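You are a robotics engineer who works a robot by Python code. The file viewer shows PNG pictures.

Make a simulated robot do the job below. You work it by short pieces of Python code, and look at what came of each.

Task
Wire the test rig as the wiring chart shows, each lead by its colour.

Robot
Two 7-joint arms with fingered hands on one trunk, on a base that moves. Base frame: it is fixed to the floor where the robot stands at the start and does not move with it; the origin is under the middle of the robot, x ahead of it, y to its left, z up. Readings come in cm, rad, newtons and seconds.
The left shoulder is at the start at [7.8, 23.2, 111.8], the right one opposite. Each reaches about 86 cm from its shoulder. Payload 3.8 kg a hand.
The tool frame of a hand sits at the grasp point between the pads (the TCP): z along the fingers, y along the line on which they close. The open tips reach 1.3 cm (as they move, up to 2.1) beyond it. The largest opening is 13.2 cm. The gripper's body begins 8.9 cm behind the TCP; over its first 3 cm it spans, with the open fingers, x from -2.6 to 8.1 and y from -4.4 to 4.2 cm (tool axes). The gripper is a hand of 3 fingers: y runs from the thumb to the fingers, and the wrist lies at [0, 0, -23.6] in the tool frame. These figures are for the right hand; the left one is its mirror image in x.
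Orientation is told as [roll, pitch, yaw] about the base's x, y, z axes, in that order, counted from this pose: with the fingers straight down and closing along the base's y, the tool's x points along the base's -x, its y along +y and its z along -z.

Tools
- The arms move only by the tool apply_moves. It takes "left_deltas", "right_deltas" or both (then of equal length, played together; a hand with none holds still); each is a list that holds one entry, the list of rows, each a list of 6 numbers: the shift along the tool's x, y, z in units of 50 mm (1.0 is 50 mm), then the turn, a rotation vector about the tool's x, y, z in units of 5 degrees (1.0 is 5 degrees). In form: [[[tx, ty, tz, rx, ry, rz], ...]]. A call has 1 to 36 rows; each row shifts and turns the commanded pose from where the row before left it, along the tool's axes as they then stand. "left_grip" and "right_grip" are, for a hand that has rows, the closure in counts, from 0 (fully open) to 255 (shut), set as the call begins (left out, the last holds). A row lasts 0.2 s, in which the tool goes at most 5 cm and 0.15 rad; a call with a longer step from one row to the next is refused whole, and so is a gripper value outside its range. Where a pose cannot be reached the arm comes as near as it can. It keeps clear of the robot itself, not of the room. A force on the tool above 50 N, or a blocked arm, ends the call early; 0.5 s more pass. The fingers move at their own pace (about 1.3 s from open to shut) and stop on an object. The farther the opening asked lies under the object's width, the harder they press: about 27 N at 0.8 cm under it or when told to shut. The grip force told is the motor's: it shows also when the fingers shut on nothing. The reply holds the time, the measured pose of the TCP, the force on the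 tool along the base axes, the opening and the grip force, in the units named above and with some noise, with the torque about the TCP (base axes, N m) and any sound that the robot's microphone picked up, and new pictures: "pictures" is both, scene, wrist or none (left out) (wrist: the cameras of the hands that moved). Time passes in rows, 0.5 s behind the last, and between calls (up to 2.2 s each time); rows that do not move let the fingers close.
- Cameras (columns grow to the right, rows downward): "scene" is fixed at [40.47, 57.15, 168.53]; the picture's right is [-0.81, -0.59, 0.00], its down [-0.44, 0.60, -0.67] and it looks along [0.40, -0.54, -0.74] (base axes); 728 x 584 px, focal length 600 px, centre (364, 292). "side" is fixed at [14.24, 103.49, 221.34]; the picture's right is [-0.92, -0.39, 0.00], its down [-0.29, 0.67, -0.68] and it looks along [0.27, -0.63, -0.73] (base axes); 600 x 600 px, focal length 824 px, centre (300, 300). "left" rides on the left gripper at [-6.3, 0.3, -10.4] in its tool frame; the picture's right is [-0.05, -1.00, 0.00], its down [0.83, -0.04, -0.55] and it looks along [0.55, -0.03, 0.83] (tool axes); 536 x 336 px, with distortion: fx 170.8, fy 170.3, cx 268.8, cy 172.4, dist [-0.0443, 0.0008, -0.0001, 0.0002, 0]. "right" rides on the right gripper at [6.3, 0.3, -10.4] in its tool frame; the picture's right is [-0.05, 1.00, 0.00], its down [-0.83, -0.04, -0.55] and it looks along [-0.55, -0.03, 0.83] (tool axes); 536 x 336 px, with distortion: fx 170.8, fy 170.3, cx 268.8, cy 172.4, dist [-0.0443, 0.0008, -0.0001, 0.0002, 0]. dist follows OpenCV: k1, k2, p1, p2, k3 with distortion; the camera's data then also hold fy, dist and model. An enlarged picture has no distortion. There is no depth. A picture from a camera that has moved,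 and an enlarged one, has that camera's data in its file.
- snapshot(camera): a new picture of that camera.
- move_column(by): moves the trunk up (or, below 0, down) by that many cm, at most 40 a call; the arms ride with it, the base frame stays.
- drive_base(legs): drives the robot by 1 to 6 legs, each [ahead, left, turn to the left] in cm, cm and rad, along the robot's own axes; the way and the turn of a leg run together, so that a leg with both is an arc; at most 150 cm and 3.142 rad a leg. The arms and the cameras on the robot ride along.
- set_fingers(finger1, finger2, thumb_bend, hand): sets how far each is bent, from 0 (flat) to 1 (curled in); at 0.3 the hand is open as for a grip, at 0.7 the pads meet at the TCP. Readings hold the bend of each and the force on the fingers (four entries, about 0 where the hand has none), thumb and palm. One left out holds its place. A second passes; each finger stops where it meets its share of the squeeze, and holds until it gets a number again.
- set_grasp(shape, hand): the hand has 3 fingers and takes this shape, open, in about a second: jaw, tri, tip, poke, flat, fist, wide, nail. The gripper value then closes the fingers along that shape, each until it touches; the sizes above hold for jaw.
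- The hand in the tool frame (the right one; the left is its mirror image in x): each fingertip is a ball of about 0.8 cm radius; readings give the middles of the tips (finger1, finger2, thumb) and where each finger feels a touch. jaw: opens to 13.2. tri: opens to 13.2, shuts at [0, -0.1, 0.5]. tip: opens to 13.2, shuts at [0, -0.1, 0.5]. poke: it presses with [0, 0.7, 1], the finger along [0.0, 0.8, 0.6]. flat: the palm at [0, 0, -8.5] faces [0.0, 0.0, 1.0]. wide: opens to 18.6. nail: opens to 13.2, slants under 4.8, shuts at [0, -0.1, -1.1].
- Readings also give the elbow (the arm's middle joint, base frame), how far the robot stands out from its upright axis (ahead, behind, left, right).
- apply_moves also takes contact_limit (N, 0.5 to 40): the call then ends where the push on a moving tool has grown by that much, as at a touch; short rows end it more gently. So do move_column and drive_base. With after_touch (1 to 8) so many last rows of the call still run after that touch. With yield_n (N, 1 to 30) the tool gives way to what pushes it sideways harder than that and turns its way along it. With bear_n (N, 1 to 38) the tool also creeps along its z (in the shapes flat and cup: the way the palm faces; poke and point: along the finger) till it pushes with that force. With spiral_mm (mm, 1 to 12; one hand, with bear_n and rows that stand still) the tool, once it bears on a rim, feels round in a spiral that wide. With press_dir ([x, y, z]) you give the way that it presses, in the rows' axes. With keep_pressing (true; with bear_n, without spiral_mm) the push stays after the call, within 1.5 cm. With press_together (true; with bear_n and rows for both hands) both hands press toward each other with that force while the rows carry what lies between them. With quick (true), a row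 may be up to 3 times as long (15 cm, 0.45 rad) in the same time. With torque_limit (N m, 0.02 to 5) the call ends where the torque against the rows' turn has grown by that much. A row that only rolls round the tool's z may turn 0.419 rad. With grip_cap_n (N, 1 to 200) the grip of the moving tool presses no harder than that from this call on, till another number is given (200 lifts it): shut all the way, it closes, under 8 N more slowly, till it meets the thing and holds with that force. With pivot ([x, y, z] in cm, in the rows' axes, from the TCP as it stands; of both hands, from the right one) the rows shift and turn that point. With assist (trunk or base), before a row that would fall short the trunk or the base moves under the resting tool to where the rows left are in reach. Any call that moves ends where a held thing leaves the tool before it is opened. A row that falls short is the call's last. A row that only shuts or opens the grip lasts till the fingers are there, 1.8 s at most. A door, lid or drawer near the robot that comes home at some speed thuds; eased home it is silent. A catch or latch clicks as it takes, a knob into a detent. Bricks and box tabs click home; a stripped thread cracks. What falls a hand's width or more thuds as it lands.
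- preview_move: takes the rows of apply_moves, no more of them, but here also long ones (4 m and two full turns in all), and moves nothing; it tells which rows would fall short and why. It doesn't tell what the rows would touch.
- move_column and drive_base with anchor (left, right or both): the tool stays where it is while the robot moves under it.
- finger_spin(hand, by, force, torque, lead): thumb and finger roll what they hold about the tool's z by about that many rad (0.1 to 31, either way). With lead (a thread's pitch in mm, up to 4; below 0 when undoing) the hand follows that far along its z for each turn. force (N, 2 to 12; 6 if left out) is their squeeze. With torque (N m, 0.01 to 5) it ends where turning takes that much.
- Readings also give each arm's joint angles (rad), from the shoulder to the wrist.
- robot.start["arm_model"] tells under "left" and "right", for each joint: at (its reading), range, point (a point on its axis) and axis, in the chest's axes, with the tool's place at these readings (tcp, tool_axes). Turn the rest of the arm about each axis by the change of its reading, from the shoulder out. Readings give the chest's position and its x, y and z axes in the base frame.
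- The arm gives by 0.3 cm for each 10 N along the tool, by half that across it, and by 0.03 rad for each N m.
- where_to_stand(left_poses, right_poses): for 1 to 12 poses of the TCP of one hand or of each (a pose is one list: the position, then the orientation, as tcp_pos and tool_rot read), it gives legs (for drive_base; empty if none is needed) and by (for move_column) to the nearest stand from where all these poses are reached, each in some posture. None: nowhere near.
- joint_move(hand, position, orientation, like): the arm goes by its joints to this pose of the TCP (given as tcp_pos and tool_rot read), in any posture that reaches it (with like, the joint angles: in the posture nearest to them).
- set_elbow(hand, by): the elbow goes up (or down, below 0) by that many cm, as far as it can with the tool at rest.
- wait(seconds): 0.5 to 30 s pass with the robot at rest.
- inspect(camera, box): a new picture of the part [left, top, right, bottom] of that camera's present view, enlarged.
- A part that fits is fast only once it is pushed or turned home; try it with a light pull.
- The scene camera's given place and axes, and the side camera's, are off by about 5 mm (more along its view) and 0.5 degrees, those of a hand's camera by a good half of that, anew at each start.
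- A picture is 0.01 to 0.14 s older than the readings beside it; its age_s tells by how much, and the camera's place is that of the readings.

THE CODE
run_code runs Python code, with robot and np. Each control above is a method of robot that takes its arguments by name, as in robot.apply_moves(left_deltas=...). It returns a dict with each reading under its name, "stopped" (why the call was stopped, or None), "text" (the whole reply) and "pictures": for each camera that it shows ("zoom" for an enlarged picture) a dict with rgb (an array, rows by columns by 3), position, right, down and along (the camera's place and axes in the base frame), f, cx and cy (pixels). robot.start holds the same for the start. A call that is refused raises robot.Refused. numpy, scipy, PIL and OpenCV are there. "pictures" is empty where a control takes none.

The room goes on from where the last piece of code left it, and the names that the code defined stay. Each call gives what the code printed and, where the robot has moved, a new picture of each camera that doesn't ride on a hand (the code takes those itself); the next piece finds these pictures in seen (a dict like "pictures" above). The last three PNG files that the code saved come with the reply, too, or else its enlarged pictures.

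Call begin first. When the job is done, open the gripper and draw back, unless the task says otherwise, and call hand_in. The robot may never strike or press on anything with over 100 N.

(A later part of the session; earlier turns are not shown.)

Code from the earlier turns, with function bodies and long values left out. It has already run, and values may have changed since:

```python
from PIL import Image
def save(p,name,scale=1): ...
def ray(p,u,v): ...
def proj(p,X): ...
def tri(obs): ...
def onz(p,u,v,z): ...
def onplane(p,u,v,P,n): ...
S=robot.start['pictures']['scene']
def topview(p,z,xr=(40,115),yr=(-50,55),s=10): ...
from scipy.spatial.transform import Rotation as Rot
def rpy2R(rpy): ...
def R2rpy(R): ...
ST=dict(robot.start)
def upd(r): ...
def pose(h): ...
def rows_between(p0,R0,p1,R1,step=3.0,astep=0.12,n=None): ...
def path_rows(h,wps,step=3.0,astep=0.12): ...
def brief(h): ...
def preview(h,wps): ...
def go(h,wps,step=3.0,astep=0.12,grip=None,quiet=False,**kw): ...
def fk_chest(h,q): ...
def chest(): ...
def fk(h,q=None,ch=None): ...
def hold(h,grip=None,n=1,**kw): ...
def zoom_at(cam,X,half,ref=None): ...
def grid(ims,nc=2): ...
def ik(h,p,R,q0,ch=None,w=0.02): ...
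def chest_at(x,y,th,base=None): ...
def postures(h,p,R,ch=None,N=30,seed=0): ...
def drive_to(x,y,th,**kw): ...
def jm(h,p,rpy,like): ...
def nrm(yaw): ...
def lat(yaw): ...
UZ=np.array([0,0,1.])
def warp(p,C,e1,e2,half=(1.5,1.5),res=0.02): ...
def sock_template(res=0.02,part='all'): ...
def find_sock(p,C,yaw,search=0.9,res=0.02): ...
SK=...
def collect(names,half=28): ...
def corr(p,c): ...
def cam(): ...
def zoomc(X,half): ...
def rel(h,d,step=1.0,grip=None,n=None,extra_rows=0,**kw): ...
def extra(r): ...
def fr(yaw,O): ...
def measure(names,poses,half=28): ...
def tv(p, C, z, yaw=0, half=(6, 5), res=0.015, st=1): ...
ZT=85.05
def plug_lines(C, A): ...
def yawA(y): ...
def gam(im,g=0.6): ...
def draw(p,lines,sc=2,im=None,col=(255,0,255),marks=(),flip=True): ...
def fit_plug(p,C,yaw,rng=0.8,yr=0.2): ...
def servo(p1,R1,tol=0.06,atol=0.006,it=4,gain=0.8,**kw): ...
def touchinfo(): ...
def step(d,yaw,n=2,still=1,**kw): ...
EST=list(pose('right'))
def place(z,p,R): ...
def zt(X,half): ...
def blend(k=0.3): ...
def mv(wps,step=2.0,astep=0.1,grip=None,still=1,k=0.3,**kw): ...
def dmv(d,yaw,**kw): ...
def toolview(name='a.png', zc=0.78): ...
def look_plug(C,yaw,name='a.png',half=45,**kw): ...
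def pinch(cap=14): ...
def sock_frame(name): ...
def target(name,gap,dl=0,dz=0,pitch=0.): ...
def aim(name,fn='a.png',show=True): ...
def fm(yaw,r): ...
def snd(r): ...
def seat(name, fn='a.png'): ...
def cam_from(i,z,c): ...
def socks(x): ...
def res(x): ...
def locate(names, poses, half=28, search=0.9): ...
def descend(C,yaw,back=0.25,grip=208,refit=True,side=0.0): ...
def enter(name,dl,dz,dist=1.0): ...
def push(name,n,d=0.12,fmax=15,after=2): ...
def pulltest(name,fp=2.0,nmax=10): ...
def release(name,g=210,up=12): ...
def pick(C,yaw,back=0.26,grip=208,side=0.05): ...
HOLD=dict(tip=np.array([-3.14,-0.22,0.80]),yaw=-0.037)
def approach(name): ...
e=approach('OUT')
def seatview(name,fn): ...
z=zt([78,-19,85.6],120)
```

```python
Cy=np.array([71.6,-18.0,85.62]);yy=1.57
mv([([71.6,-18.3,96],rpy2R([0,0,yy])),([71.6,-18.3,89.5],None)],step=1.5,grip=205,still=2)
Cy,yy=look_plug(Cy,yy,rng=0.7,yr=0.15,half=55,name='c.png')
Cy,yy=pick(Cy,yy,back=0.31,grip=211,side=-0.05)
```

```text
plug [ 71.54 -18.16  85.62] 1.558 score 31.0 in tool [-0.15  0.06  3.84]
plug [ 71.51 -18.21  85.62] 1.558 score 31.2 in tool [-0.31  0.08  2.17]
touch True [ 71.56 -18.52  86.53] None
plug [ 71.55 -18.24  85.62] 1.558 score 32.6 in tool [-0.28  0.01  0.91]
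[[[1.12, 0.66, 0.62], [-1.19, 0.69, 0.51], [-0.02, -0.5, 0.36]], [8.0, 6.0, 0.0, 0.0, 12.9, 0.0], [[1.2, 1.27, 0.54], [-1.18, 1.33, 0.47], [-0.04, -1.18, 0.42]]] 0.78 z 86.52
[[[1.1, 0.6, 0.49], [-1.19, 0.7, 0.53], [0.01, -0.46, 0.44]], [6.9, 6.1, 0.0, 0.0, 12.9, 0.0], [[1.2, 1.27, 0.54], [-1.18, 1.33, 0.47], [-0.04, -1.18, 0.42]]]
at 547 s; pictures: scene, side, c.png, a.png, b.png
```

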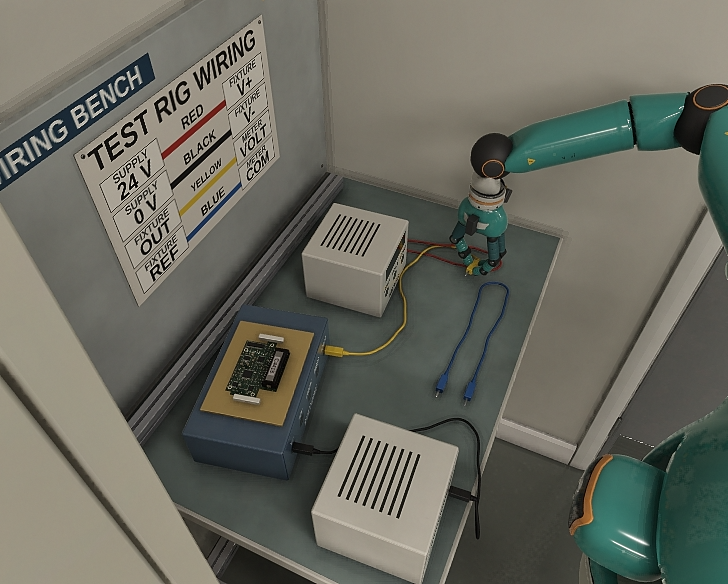

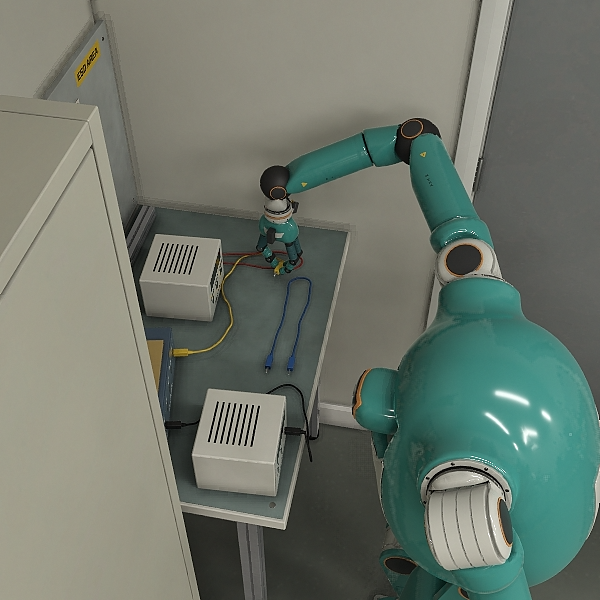

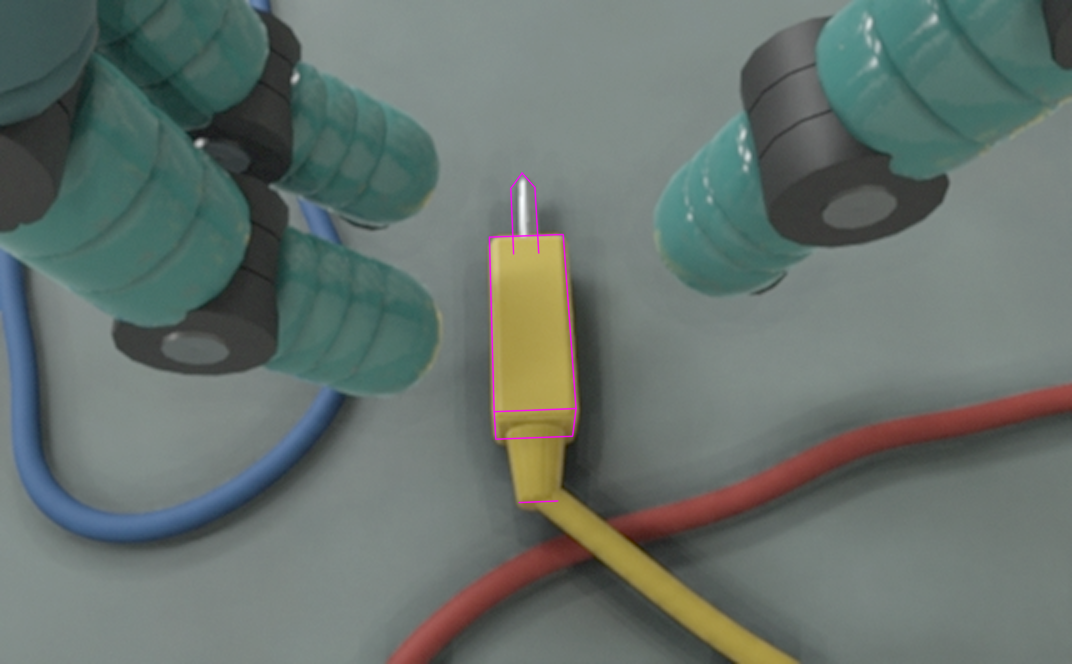

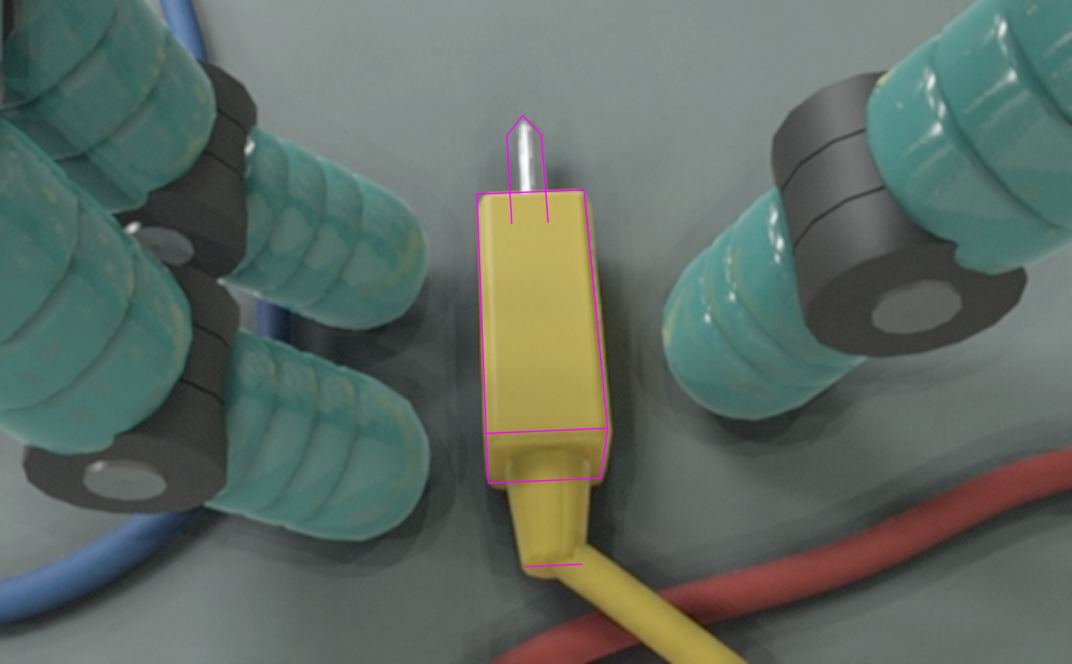

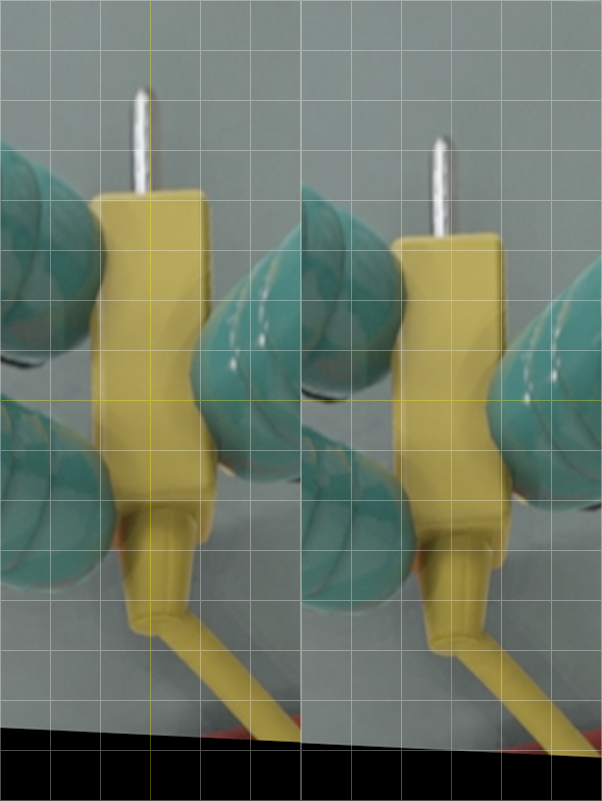

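```python
HOLD=dict(tip=np.array([-3.15,0.05,0.87]),yaw=0.025)
r=mv([([70.5,-8,90],None),([68.5,2,93],None),([68,7,95],None)],step=1.0,astep=0.06,contact_limit=3,still=2);print(r['stopped'],touchinfo())
save(zoom_at('scene',[75,-12,86],110,S),'a.png')
```

```text
None [[[1.11, 0.61, 0.46], [-1.15, 0.72, 0.37], [0.01, -0.46, 0.43]], [6.8, 6.5, 0.0, 0.0, 13.4, 0.1], [[1.2, 1.27, 0.54], [-1.2, 1.19, 0.54], [-0.04, -1.18, 0.42]]]
at 558 s; pictures: scene, side, a.png
```

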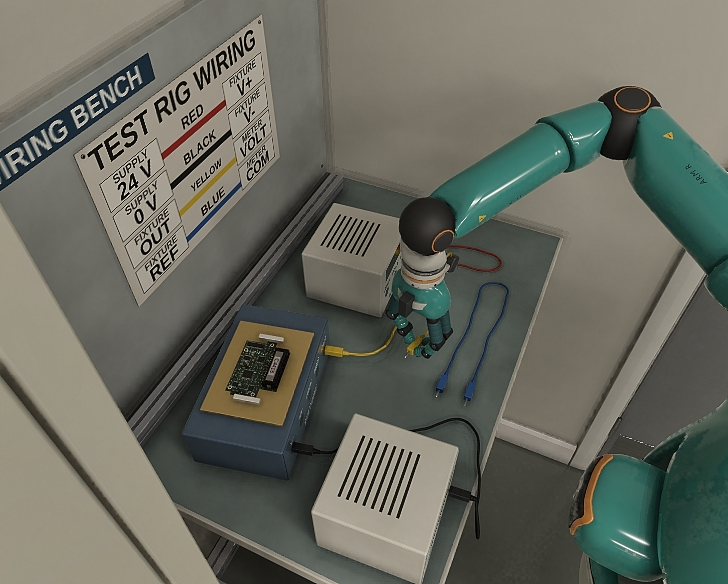

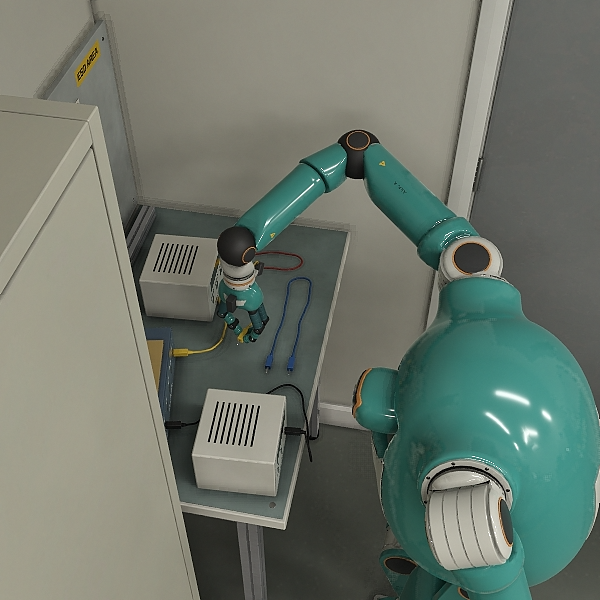

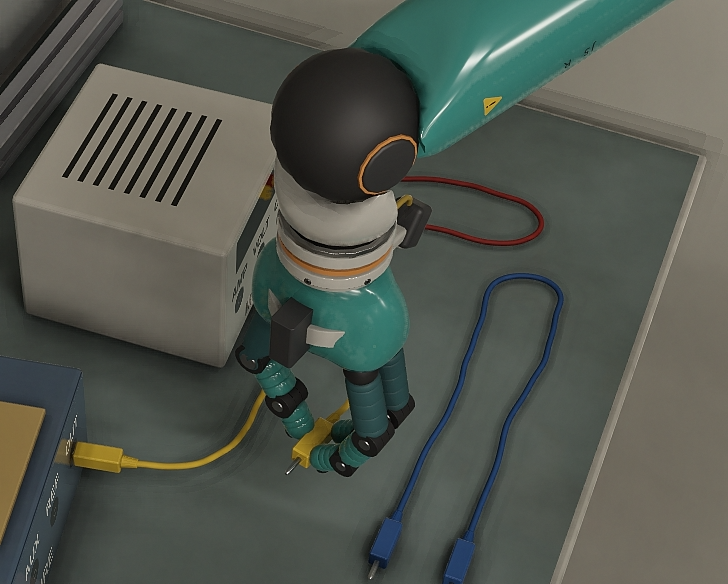

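```python
r=mv([([68,6,98],rpy2R([0,0,0.3]))],step=1.0,astep=0.06,contact_limit=3,still=2);print(r['stopped'],touchinfo())
P=place(robot.snapshot(camera='right')['pictures']['right'],*EST);save(dict(rgb=gam(P['rgb'],0.8)[::-1,::-1]),'a.png',2)
save(zoom_at('scene',[75,-8,86],90,S),'b.png')
```

```text
None [[[1.11, 0.6, 0.5], [-1.21, 0.7, 0.43], [0.08, -0.56, 0.43]], [6.8, 6.4, 0.0, 0.0, 13.3, 0.1], [[1.2, 1.27, 0.54], [-1.2, 1.19, 0.54], [-0.04, -1.18, 0.42]]]
at 563 s; pictures: scene, side, a.png, b.png
```

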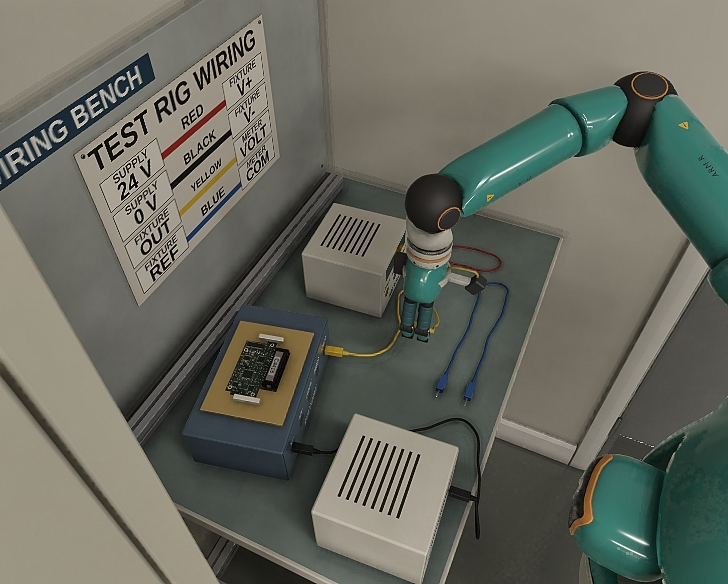

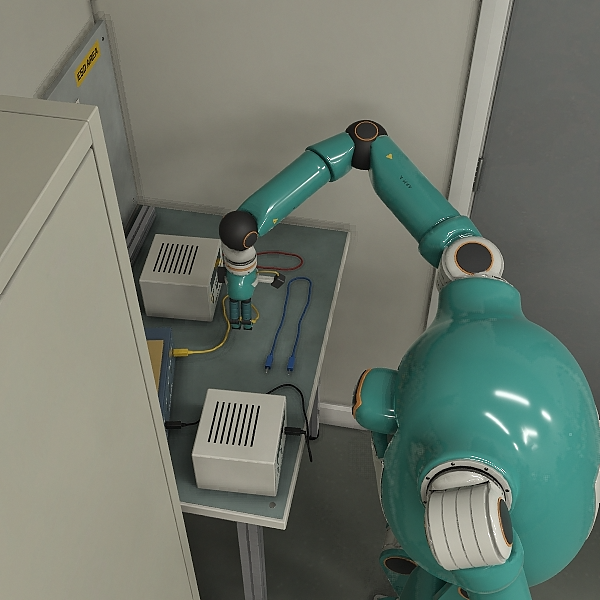

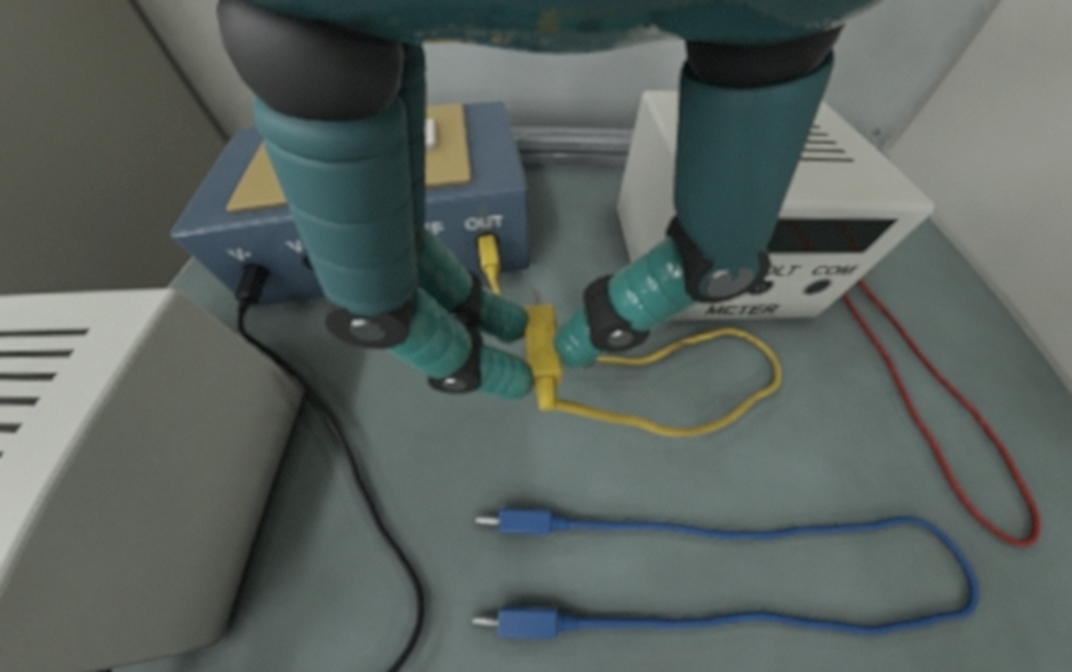

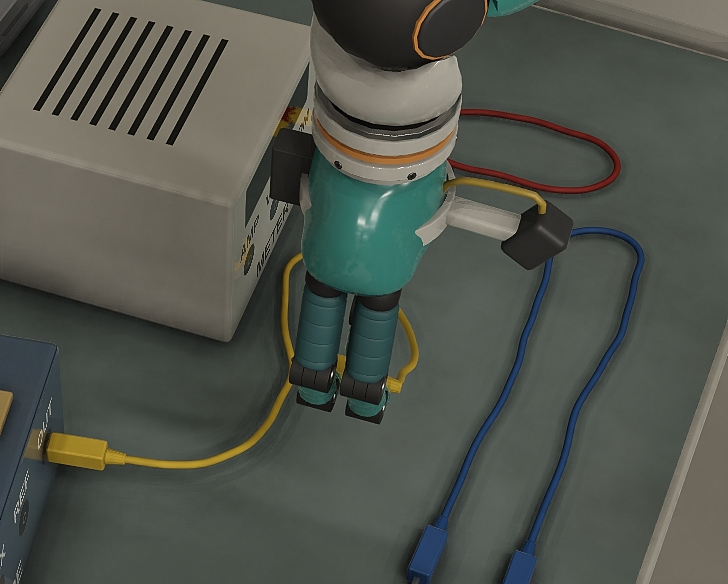

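```python
p1,R1=target('VOLT',2.5)
r=mv([([69,4,93],None),([72,-6,92],R1),(p1,R1)],step=1.0,astep=0.06,contact_limit=3,still=2);print(r['stopped'],touchinfo())
zT=toolview('b.png',zc=0.87)
P=place(robot.snapshot(camera='right')['pictures']['right'],*EST);save(dict(rgb=gam(P['rgb'],0.8)[::-1,::-1]),'a.png',2)
```

```text
None [[[1.07, 0.5, 0.46], [-1.11, 0.65, 0.44], [0.05, -0.5, 0.38]], [6.8, 6.5, 0.0, 0.0, 13.3, 0.0], [[1.2, 1.27, 0.54], [-1.2, 1.19, 0.54], [-0.04, -1.18, 0.42]]]
at 572 s; pictures: scene, side, b.png, a.png
```

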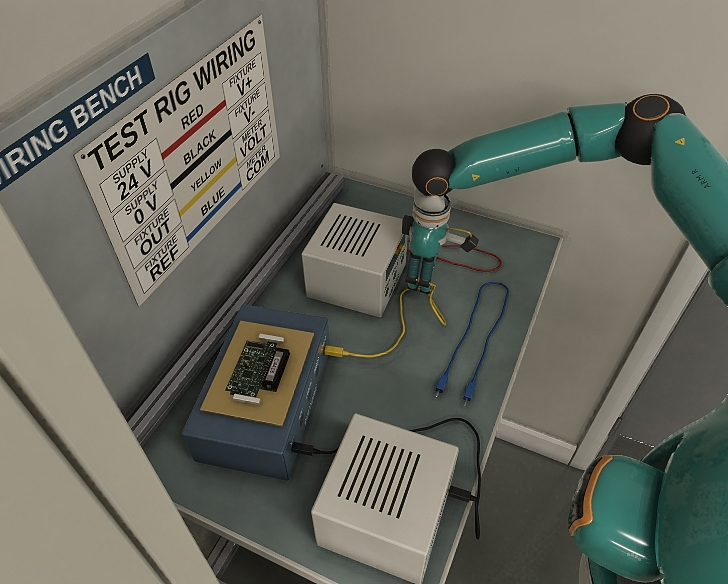

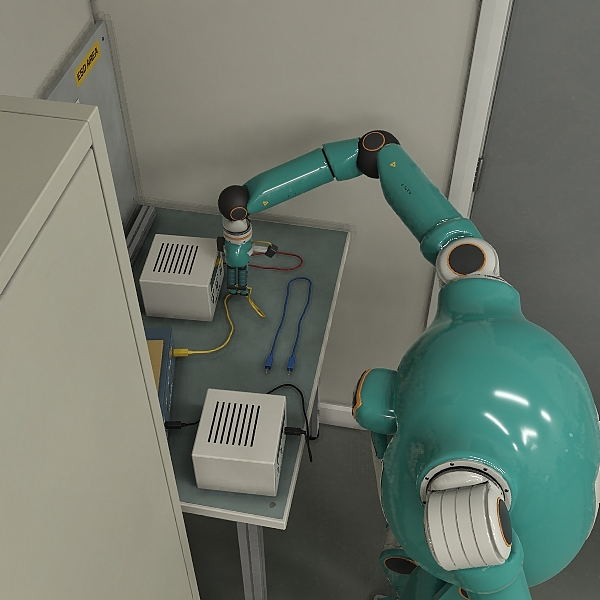

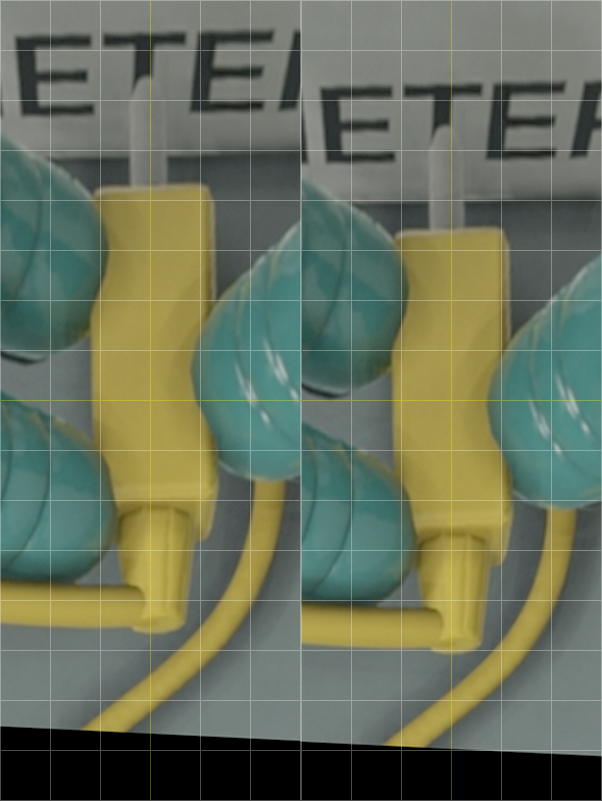

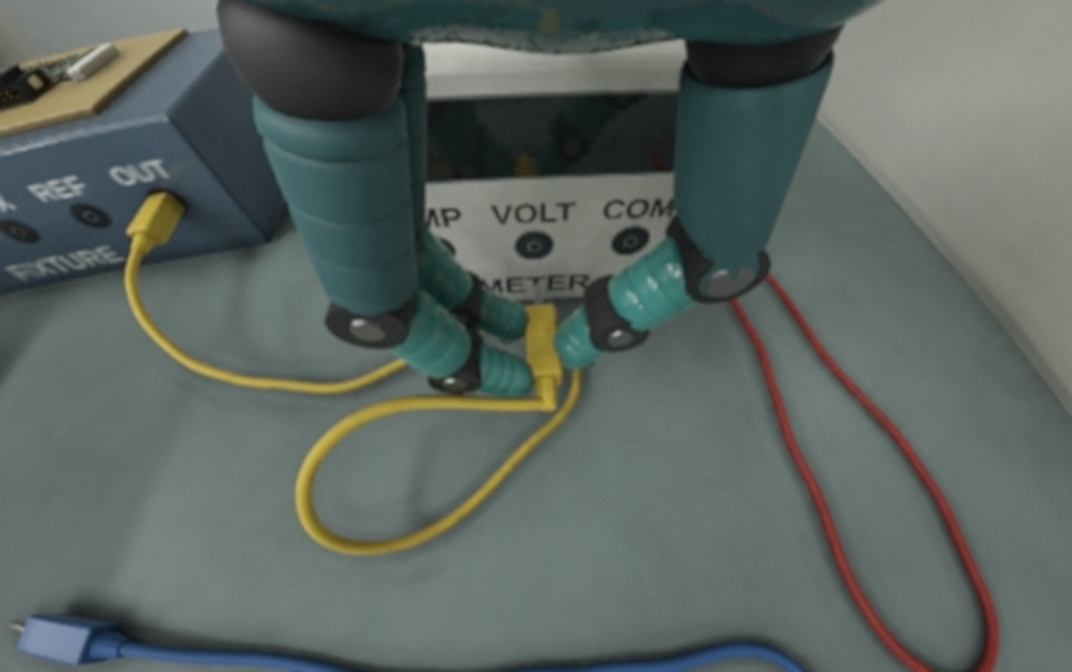

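```python
HOLD=dict(tip=np.array([-3.19,0.02,0.82]),yaw=0.022)
e=approach('VOLT')
if abs(e[1])<0.35 and abs(e[2])<0.35: enter('VOLT',-e[1],-e[2])
```

```text
None
hole-nominal [0.   0.01 0.06] scores 0.9 0.91 tip-hole (n,l,z) [-0.48 -0.01 -0.1 ]
True adv 1.01 pos(n,l,z)=[-2.65  0.07  0.85] rpy=[0.001, 0.004, 0.259] F=[-0.95 -0.76 -0.7 ] T=[-0.04  0.01 -0.04] gap=0.82 gf=14.3 [[[1.01, 0.63, 0.46], [-1.15, 0.68, 0.41], [-0.06, -0.51, 0.33]], [6.9, 6.5, 0.1, 0.0, 13.8, 0.1]]
hole-nominal [-0.   -0.02  0.11] scores 0.85 0.65 tip-hole (n,l,z) [ 0.53  0.03 -0.06]
at 579 s; pictures: scene, side, c.png, a.png
```

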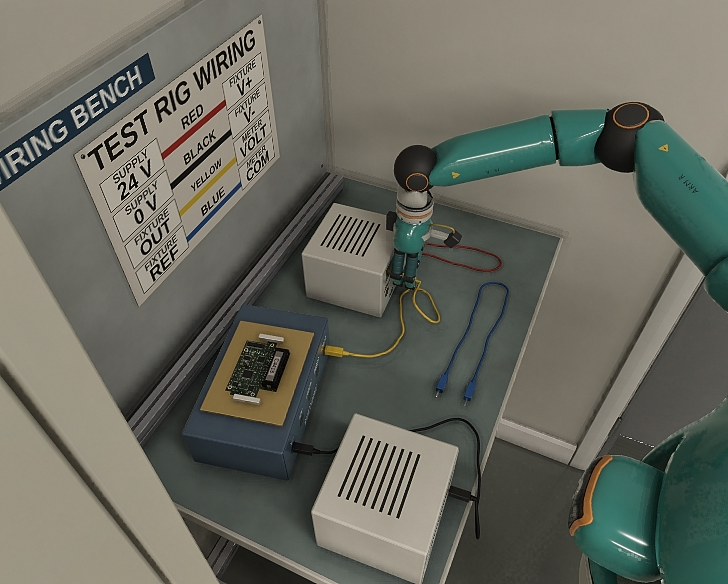

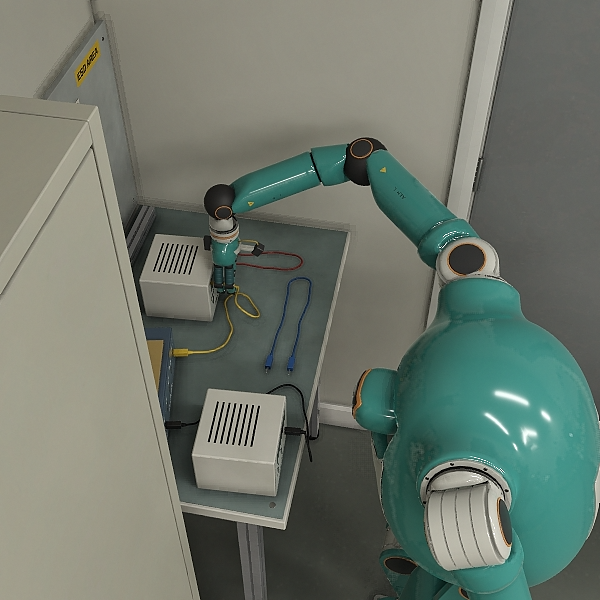

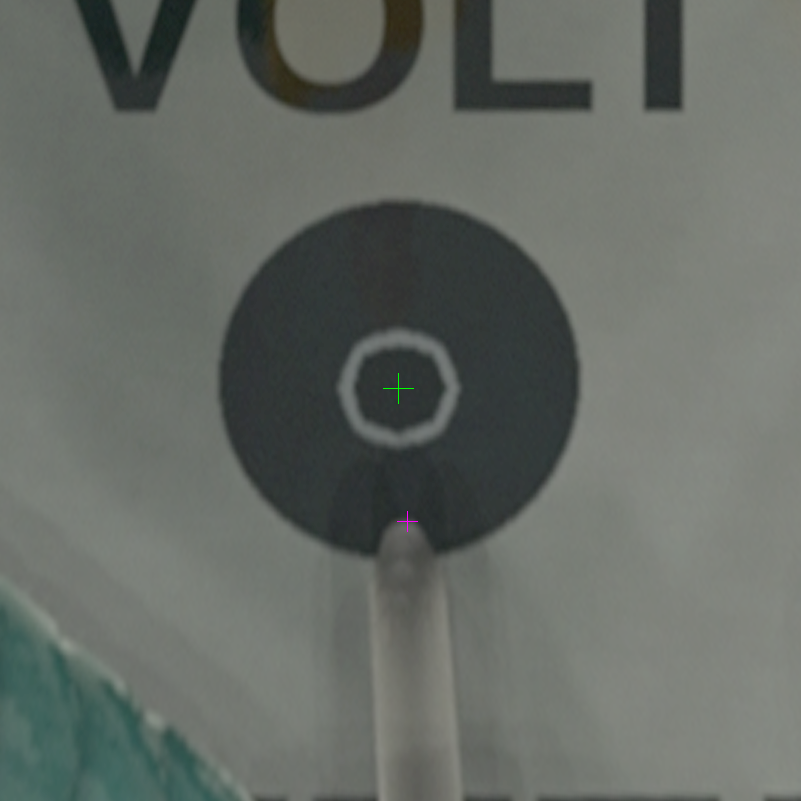

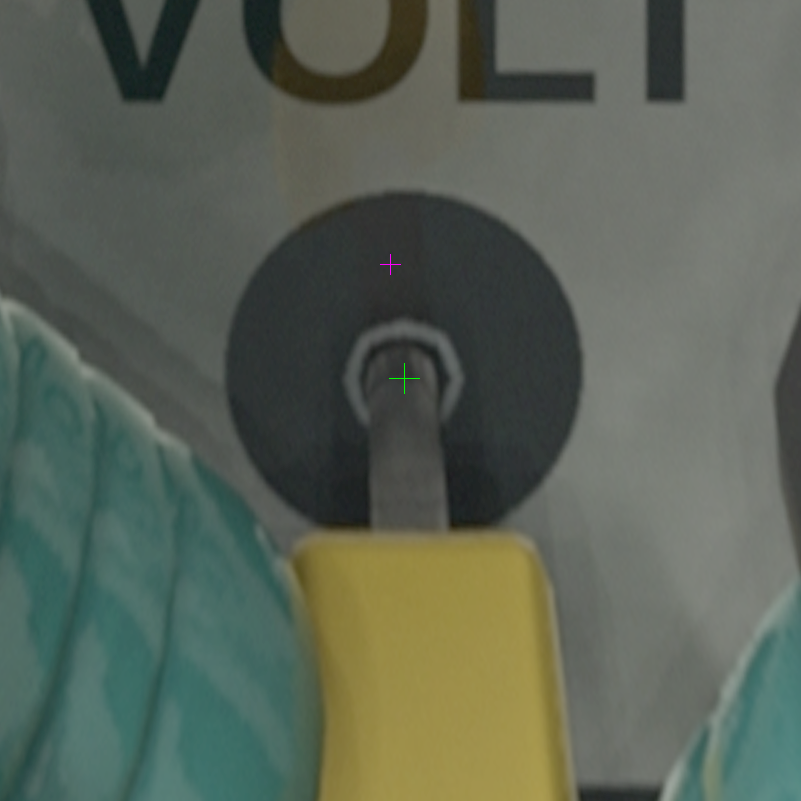

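```python
print(push('VOLT',12,fmax=16))
zT=toolview('b.png',zc=0.86)
```

```text
pos [-2.71  0.12  0.88] F [-1.88 -0.23  0.75] [[1.11, 0.63, 0.43], [-1.21, 0.68, 0.41], [-0.03, -0.47, 0.41]] [6.8, 6.4] 13.8 []
pos [-2.67  0.08  0.75] F [-4.6   0.3   0.35] [[1.13, 0.64, 0.45], [-1.22, 0.7, 0.42], [0.02, -0.56, 0.39]] [6.5, 6.7] 13.1 []
pos [-2.56 -0.08  0.81] F [-3.28  0.25  0.17] [[1.08, 0.54, 0.52], [-1.18, 0.69, 0.34], [-0.04, -0.52, 0.39]] [6.8, 6.3] 13.2 []
pos [-2.56 -0.08  0.82] F [-2.63  0.14  0.31] [[1.07, 0.54, 0.51], [-1.1, 0.68, 0.36], [-0.01, -0.44, 0.37]] [6.7, 6.2] 13.2 []
pos [-2.33  0.06  0.83] F [-5.1   0.24  0.95] [[1.1, 0.5, 0.52], [-1.17, 0.68, 0.37], [0.02, -0.49, 0.43]] [6.8, 6.6] 13.3 []
pos [-2.28  0.07  0.84] F [-6.27 -0.22  1.31] [[1.09, 0.55, 0.57], [-1.26, 0.78, 0.4], [-0.02, -0.5, 0.39]] [6.8, 6.4] 13.5 []
pos [-2.3   0.1   1.03] F [-6.7  -0.34  0.42] [[1.08, 0.64, 0.53], [-1.2, 0.72, 0.32], [0.03, -0.52, 0.44]] [6.9, 6.3] 13.4 []
pos [-2.25  0.12  1.  ] F [-8.69 -0.49  1.18] [[1.05, 0.63, 0.54], [-1.16, 0.66, 0.35], [-0.03, -0.43, 0.31]] [6.8, 6.4] 13.6 []
pos [-2.02  0.05  1.05] F [-8.97  0.18  0.64] [[1.09, 0.62, 0.45], [-1.24, 0.65, 0.47], [-0.02, -0.52, 0.37]] [6.9, 7.4] 13.4 []
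pos [-2.05  0.06  0.89] F [-12.38   1.17   0.2 ] [[1.12, 0.62, 0.43], [-1.21, 0.72, 0.45], [0.04, -0.45, 0.36]] [6.8, 8.7] 13.0 []
pos [-2.02  0.06  0.89] F [-14.3    0.86   0.54] [[1.11, 0.53, 0.46], [-1.16, 0.71, 0.49], [-0.02, -0.44, 0.36]] [6.9, 10.0] 13.1 []
pos [-2.01  0.01  0.9 ] F [-17.04   0.66   0.5 ] [[1.09, 0.61, 0.42], [-1.2, 0.73, 0.44], [-0.06, -0.54, 0.39]] [6.8, 11.3] 13.2 []
False
at 595 s; pictures: scene, side, b.png
```

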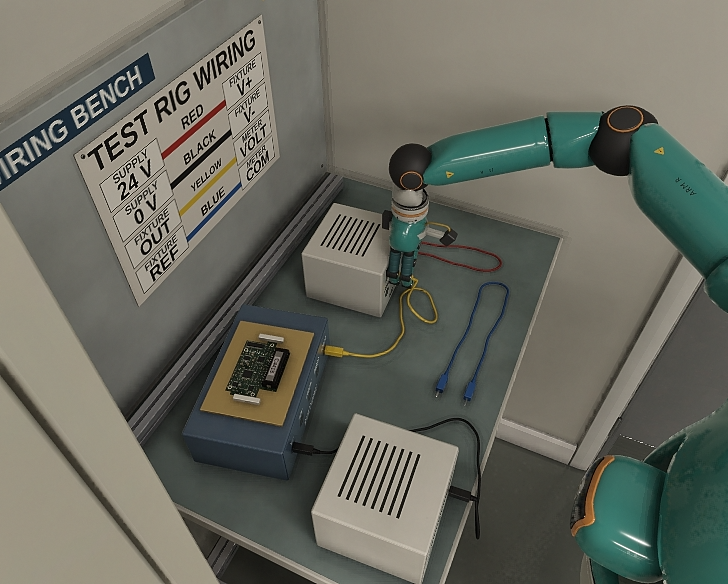

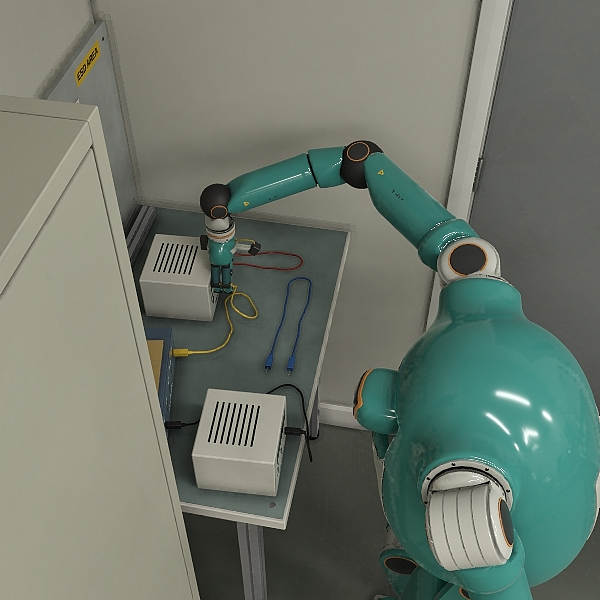

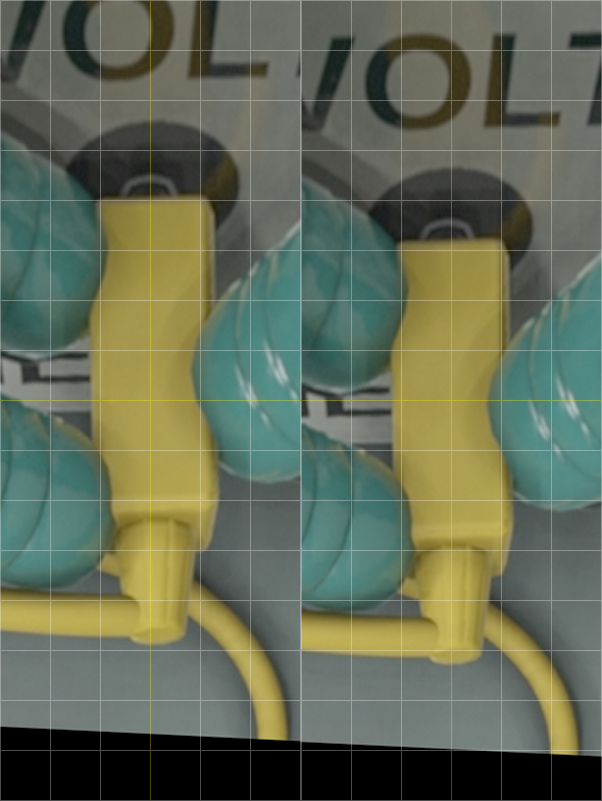

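```python
def relax(name,nmax=8):
    X,y=SK[name];out=[];F=yawA(y).T@np.array(ST['right_wrist_force'])
    for i in range(nmax):
        d=min(0.25,max(0.06,-F[0]*0.035))
        r=dmv([-d,0,0],y,step=0.08,still=3,k=0);F=fm(y,r);out.append((round(float(nrm(y)@(pose('right')[0]-X)),2),round(float(F[0]),1),*snd(r)))
        if F[0]>-0.8:break
    print(out,F)
relax('VOLT')
zT=toolview('b.png',zc=0.86)
```

```text
[(-2.04, -12.0), (-2.06, -8.5), (-2.07, -2.2), (-2.08, -1.1), (-2.09, 0.5)] [ 0.53 -1.11 -1.45]
at 602 s; pictures: scene, side, b.png
```

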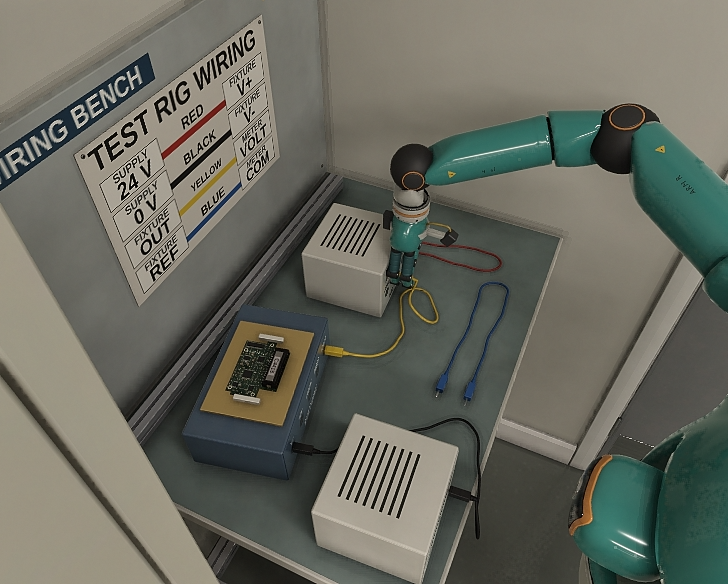

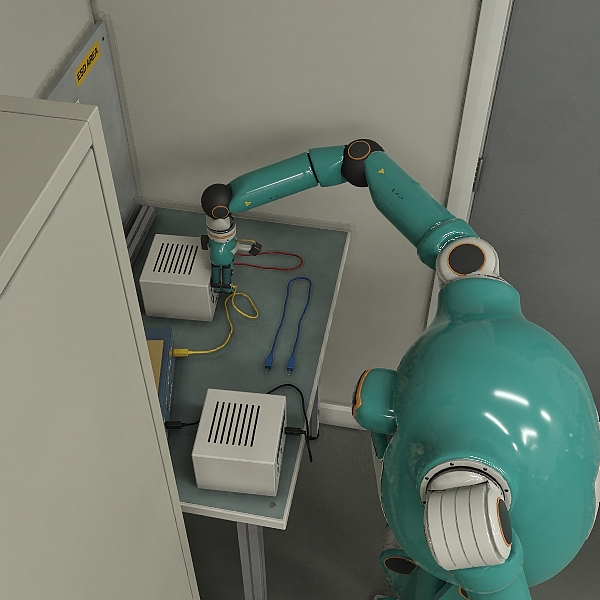

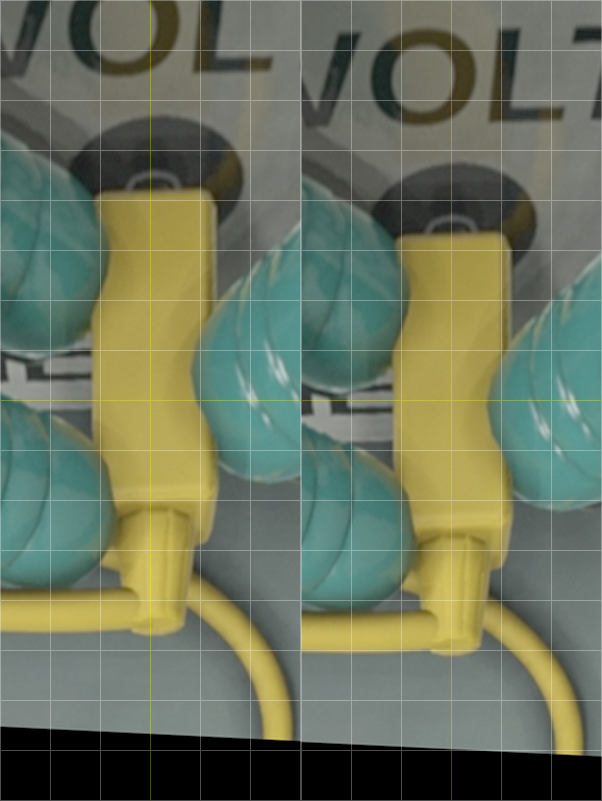

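```python
def regrip(name,lean=-0.14,back=0.2,down=0.33):
    X,y=SK[name]
    hold('right',214,n=3);upd(robot.wait(seconds=0.6));print('open',ST['right_finger_gap'],ST['right_finger forces'])
    p,R=pose('right');p=0.5*(p+EST[0]);EST[0],EST[1]=p,R
    piv=p+R@[0,0,0.5];R1=Rot.from_rotvec(lat(y)*lean).as_matrix()@R
    p1=piv-nrm(y)*back-UZ*down-R1@[0,0,0.5]
    r=mv([(p-nrm(y)*0.25,None),(p1,R1)],step=0.15,astep=0.03,still=2,k=0);print(ST['right_wrist_force'],ST['right_finger forces'])
    toolview('a.png',zc=0.5)
    r=hold('right',255,n=6,grip_cap_n=14);print(touchinfo(),fm(y,r))
regrip('VOLT')
zT=toolview('b.png',zc=0.5)
```

```text
open 2.17 [0.1, 0.1, 0.1, 0.0, 0.0, 0.0]
[-0.7, -0.1, 0.0] [0.1, 0.0, 0.0, 0.0, 0.0, 0.0]
[[[0.98, 0.59, 0.6], [-1.19, 0.72, 0.53], [0.0, -0.54, 0.49]], [6.5, 6.8, 0.0, 0.1, 13.3, 0.1], [[1.29, 1.12, 0.52], [-1.13, 1.21, 0.47], [-0.03, -1.18, 0.42]]] [0.11 0.16 0.29]
at 607 s; pictures: scene, side, a.png, b.png
```

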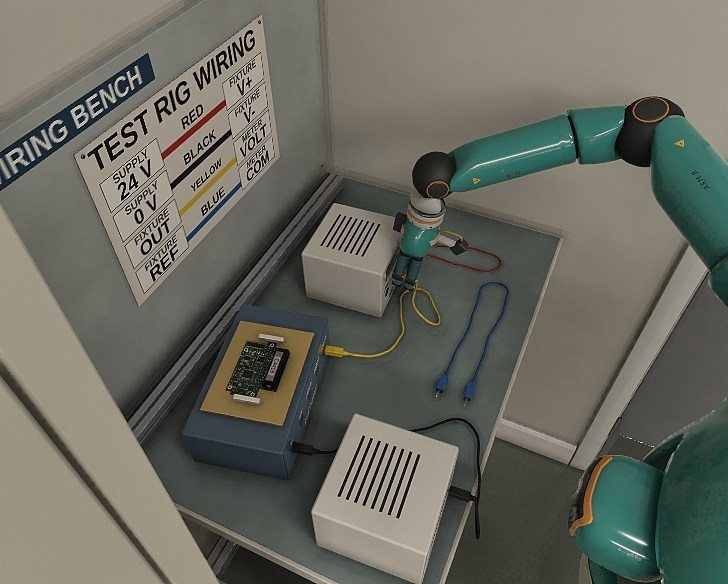

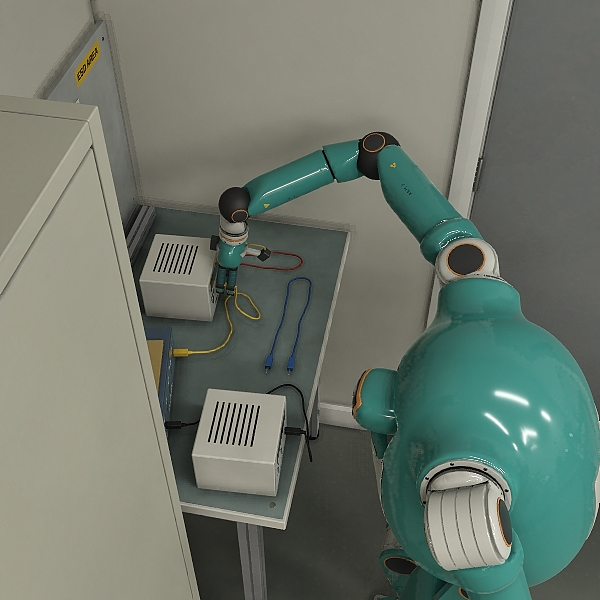

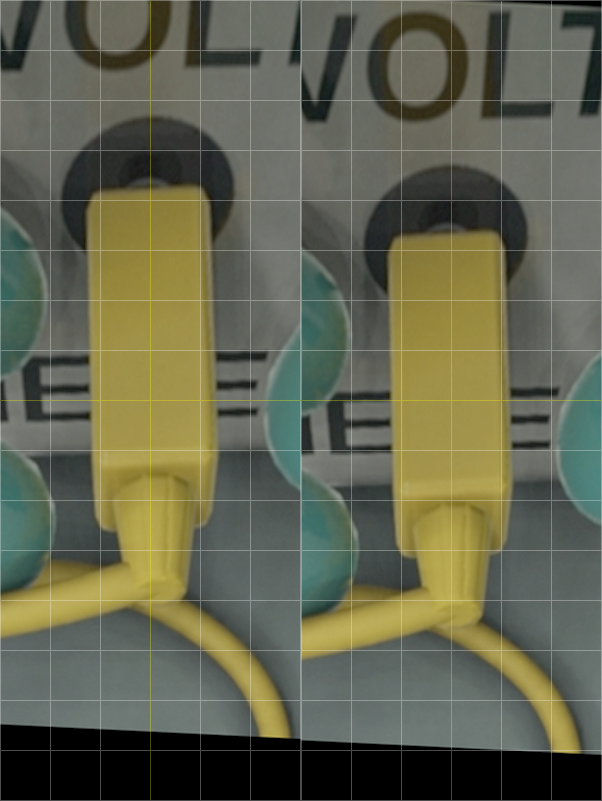

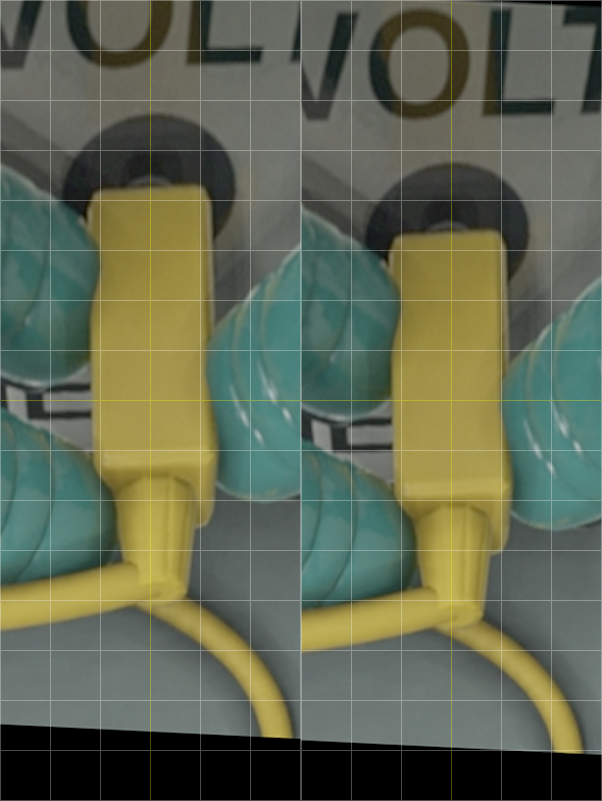

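```python
print(push('VOLT',13,fmax=16,after=4))
zT=toolview('b.png',zc=0.5)
```

```text
pos [-2.43  0.05  0.64] F [-2.33 -0.43 -0.2 ] [[0.95, 0.65, 0.44], [-1.23, 0.68, 0.5], [-0.01, -0.57, 0.48]] [6.7, 6.8] 13.8 []
pos [-2.35  0.18  0.63] F [-4.68 -0.76  0.59] [[1.04, 0.65, 0.54], [-1.16, 0.56, 0.55], [0.05, -0.57, 0.41]] [6.8, 6.7] 14.5 []
pos [-2.33  0.16  0.62] F [-7.41  0.41  1.13] [[1.1, 0.62, 0.48], [-1.27, 0.53, 0.5], [0.05, -0.64, 0.38]] [7.2, 7.3] 14.4 []
pos [-2.31  0.02  0.66] F [-8.02  1.16 -0.06] [[1.06, 0.63, 0.52], [-1.17, 0.75, 0.52], [0.05, -0.61, 0.34]] [7.0, 7.7] 13.7 []
pos [-2.29 -0.07  0.57] F [-11.61   0.42   1.32] [[1.04, 0.56, 0.46], [-1.23, 0.72, 0.45], [0.02, -0.62, 0.35]] [7.3, 7.4] 14.7 []
pos [-2.28 -0.08  0.6 ] F [-11.59   0.57   0.72] [[1.12, 0.63, 0.54], [-1.18, 0.69, 0.44], [0.03, -0.56, 0.44]] [7.3, 7.6] 14.4 []
pos [-2.12  0.16  0.63] F [-8.56 -0.3   0.03] [[1.1, 0.65, 0.48], [-1.21, 0.63, 0.44], [0.03, -0.61, 0.38]] [7.3, 7.0] 14.7 ['heard: snap']
pos [-1.86  0.05  0.67] F [-9.18  0.7  -0.1 ] [[1.13, 0.62, 0.49], [-1.17, 0.73, 0.54], [0.04, -0.58, 0.38]] [7.3, 7.7] 14.2 []
pos [-1.83  0.06  0.67] F [-10.8   -0.49   0.16] [[1.11, 0.54, 0.5], [-1.14, 0.64, 0.47], [-0.02, -0.62, 0.38]] [7.0, 7.9] 14.7 []
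pos [-1.74  0.06  0.54] F [-15.18  -0.08   2.89] [[1.1, 0.62, 0.53], [-1.27, 0.76, 0.53], [0.01, -0.61, 0.45]] [7.0, 9.7] 15.1 []
pos [-1.74  0.06  0.54] F [-15.62  -0.31   2.  ] [[1.14, 0.64, 0.5], [-1.18, 0.8, 0.58], [0.03, -0.62, 0.44]] [6.9, 9.7] 14.9 []
True
at 623 s; pictures: scene, side, b.png
```

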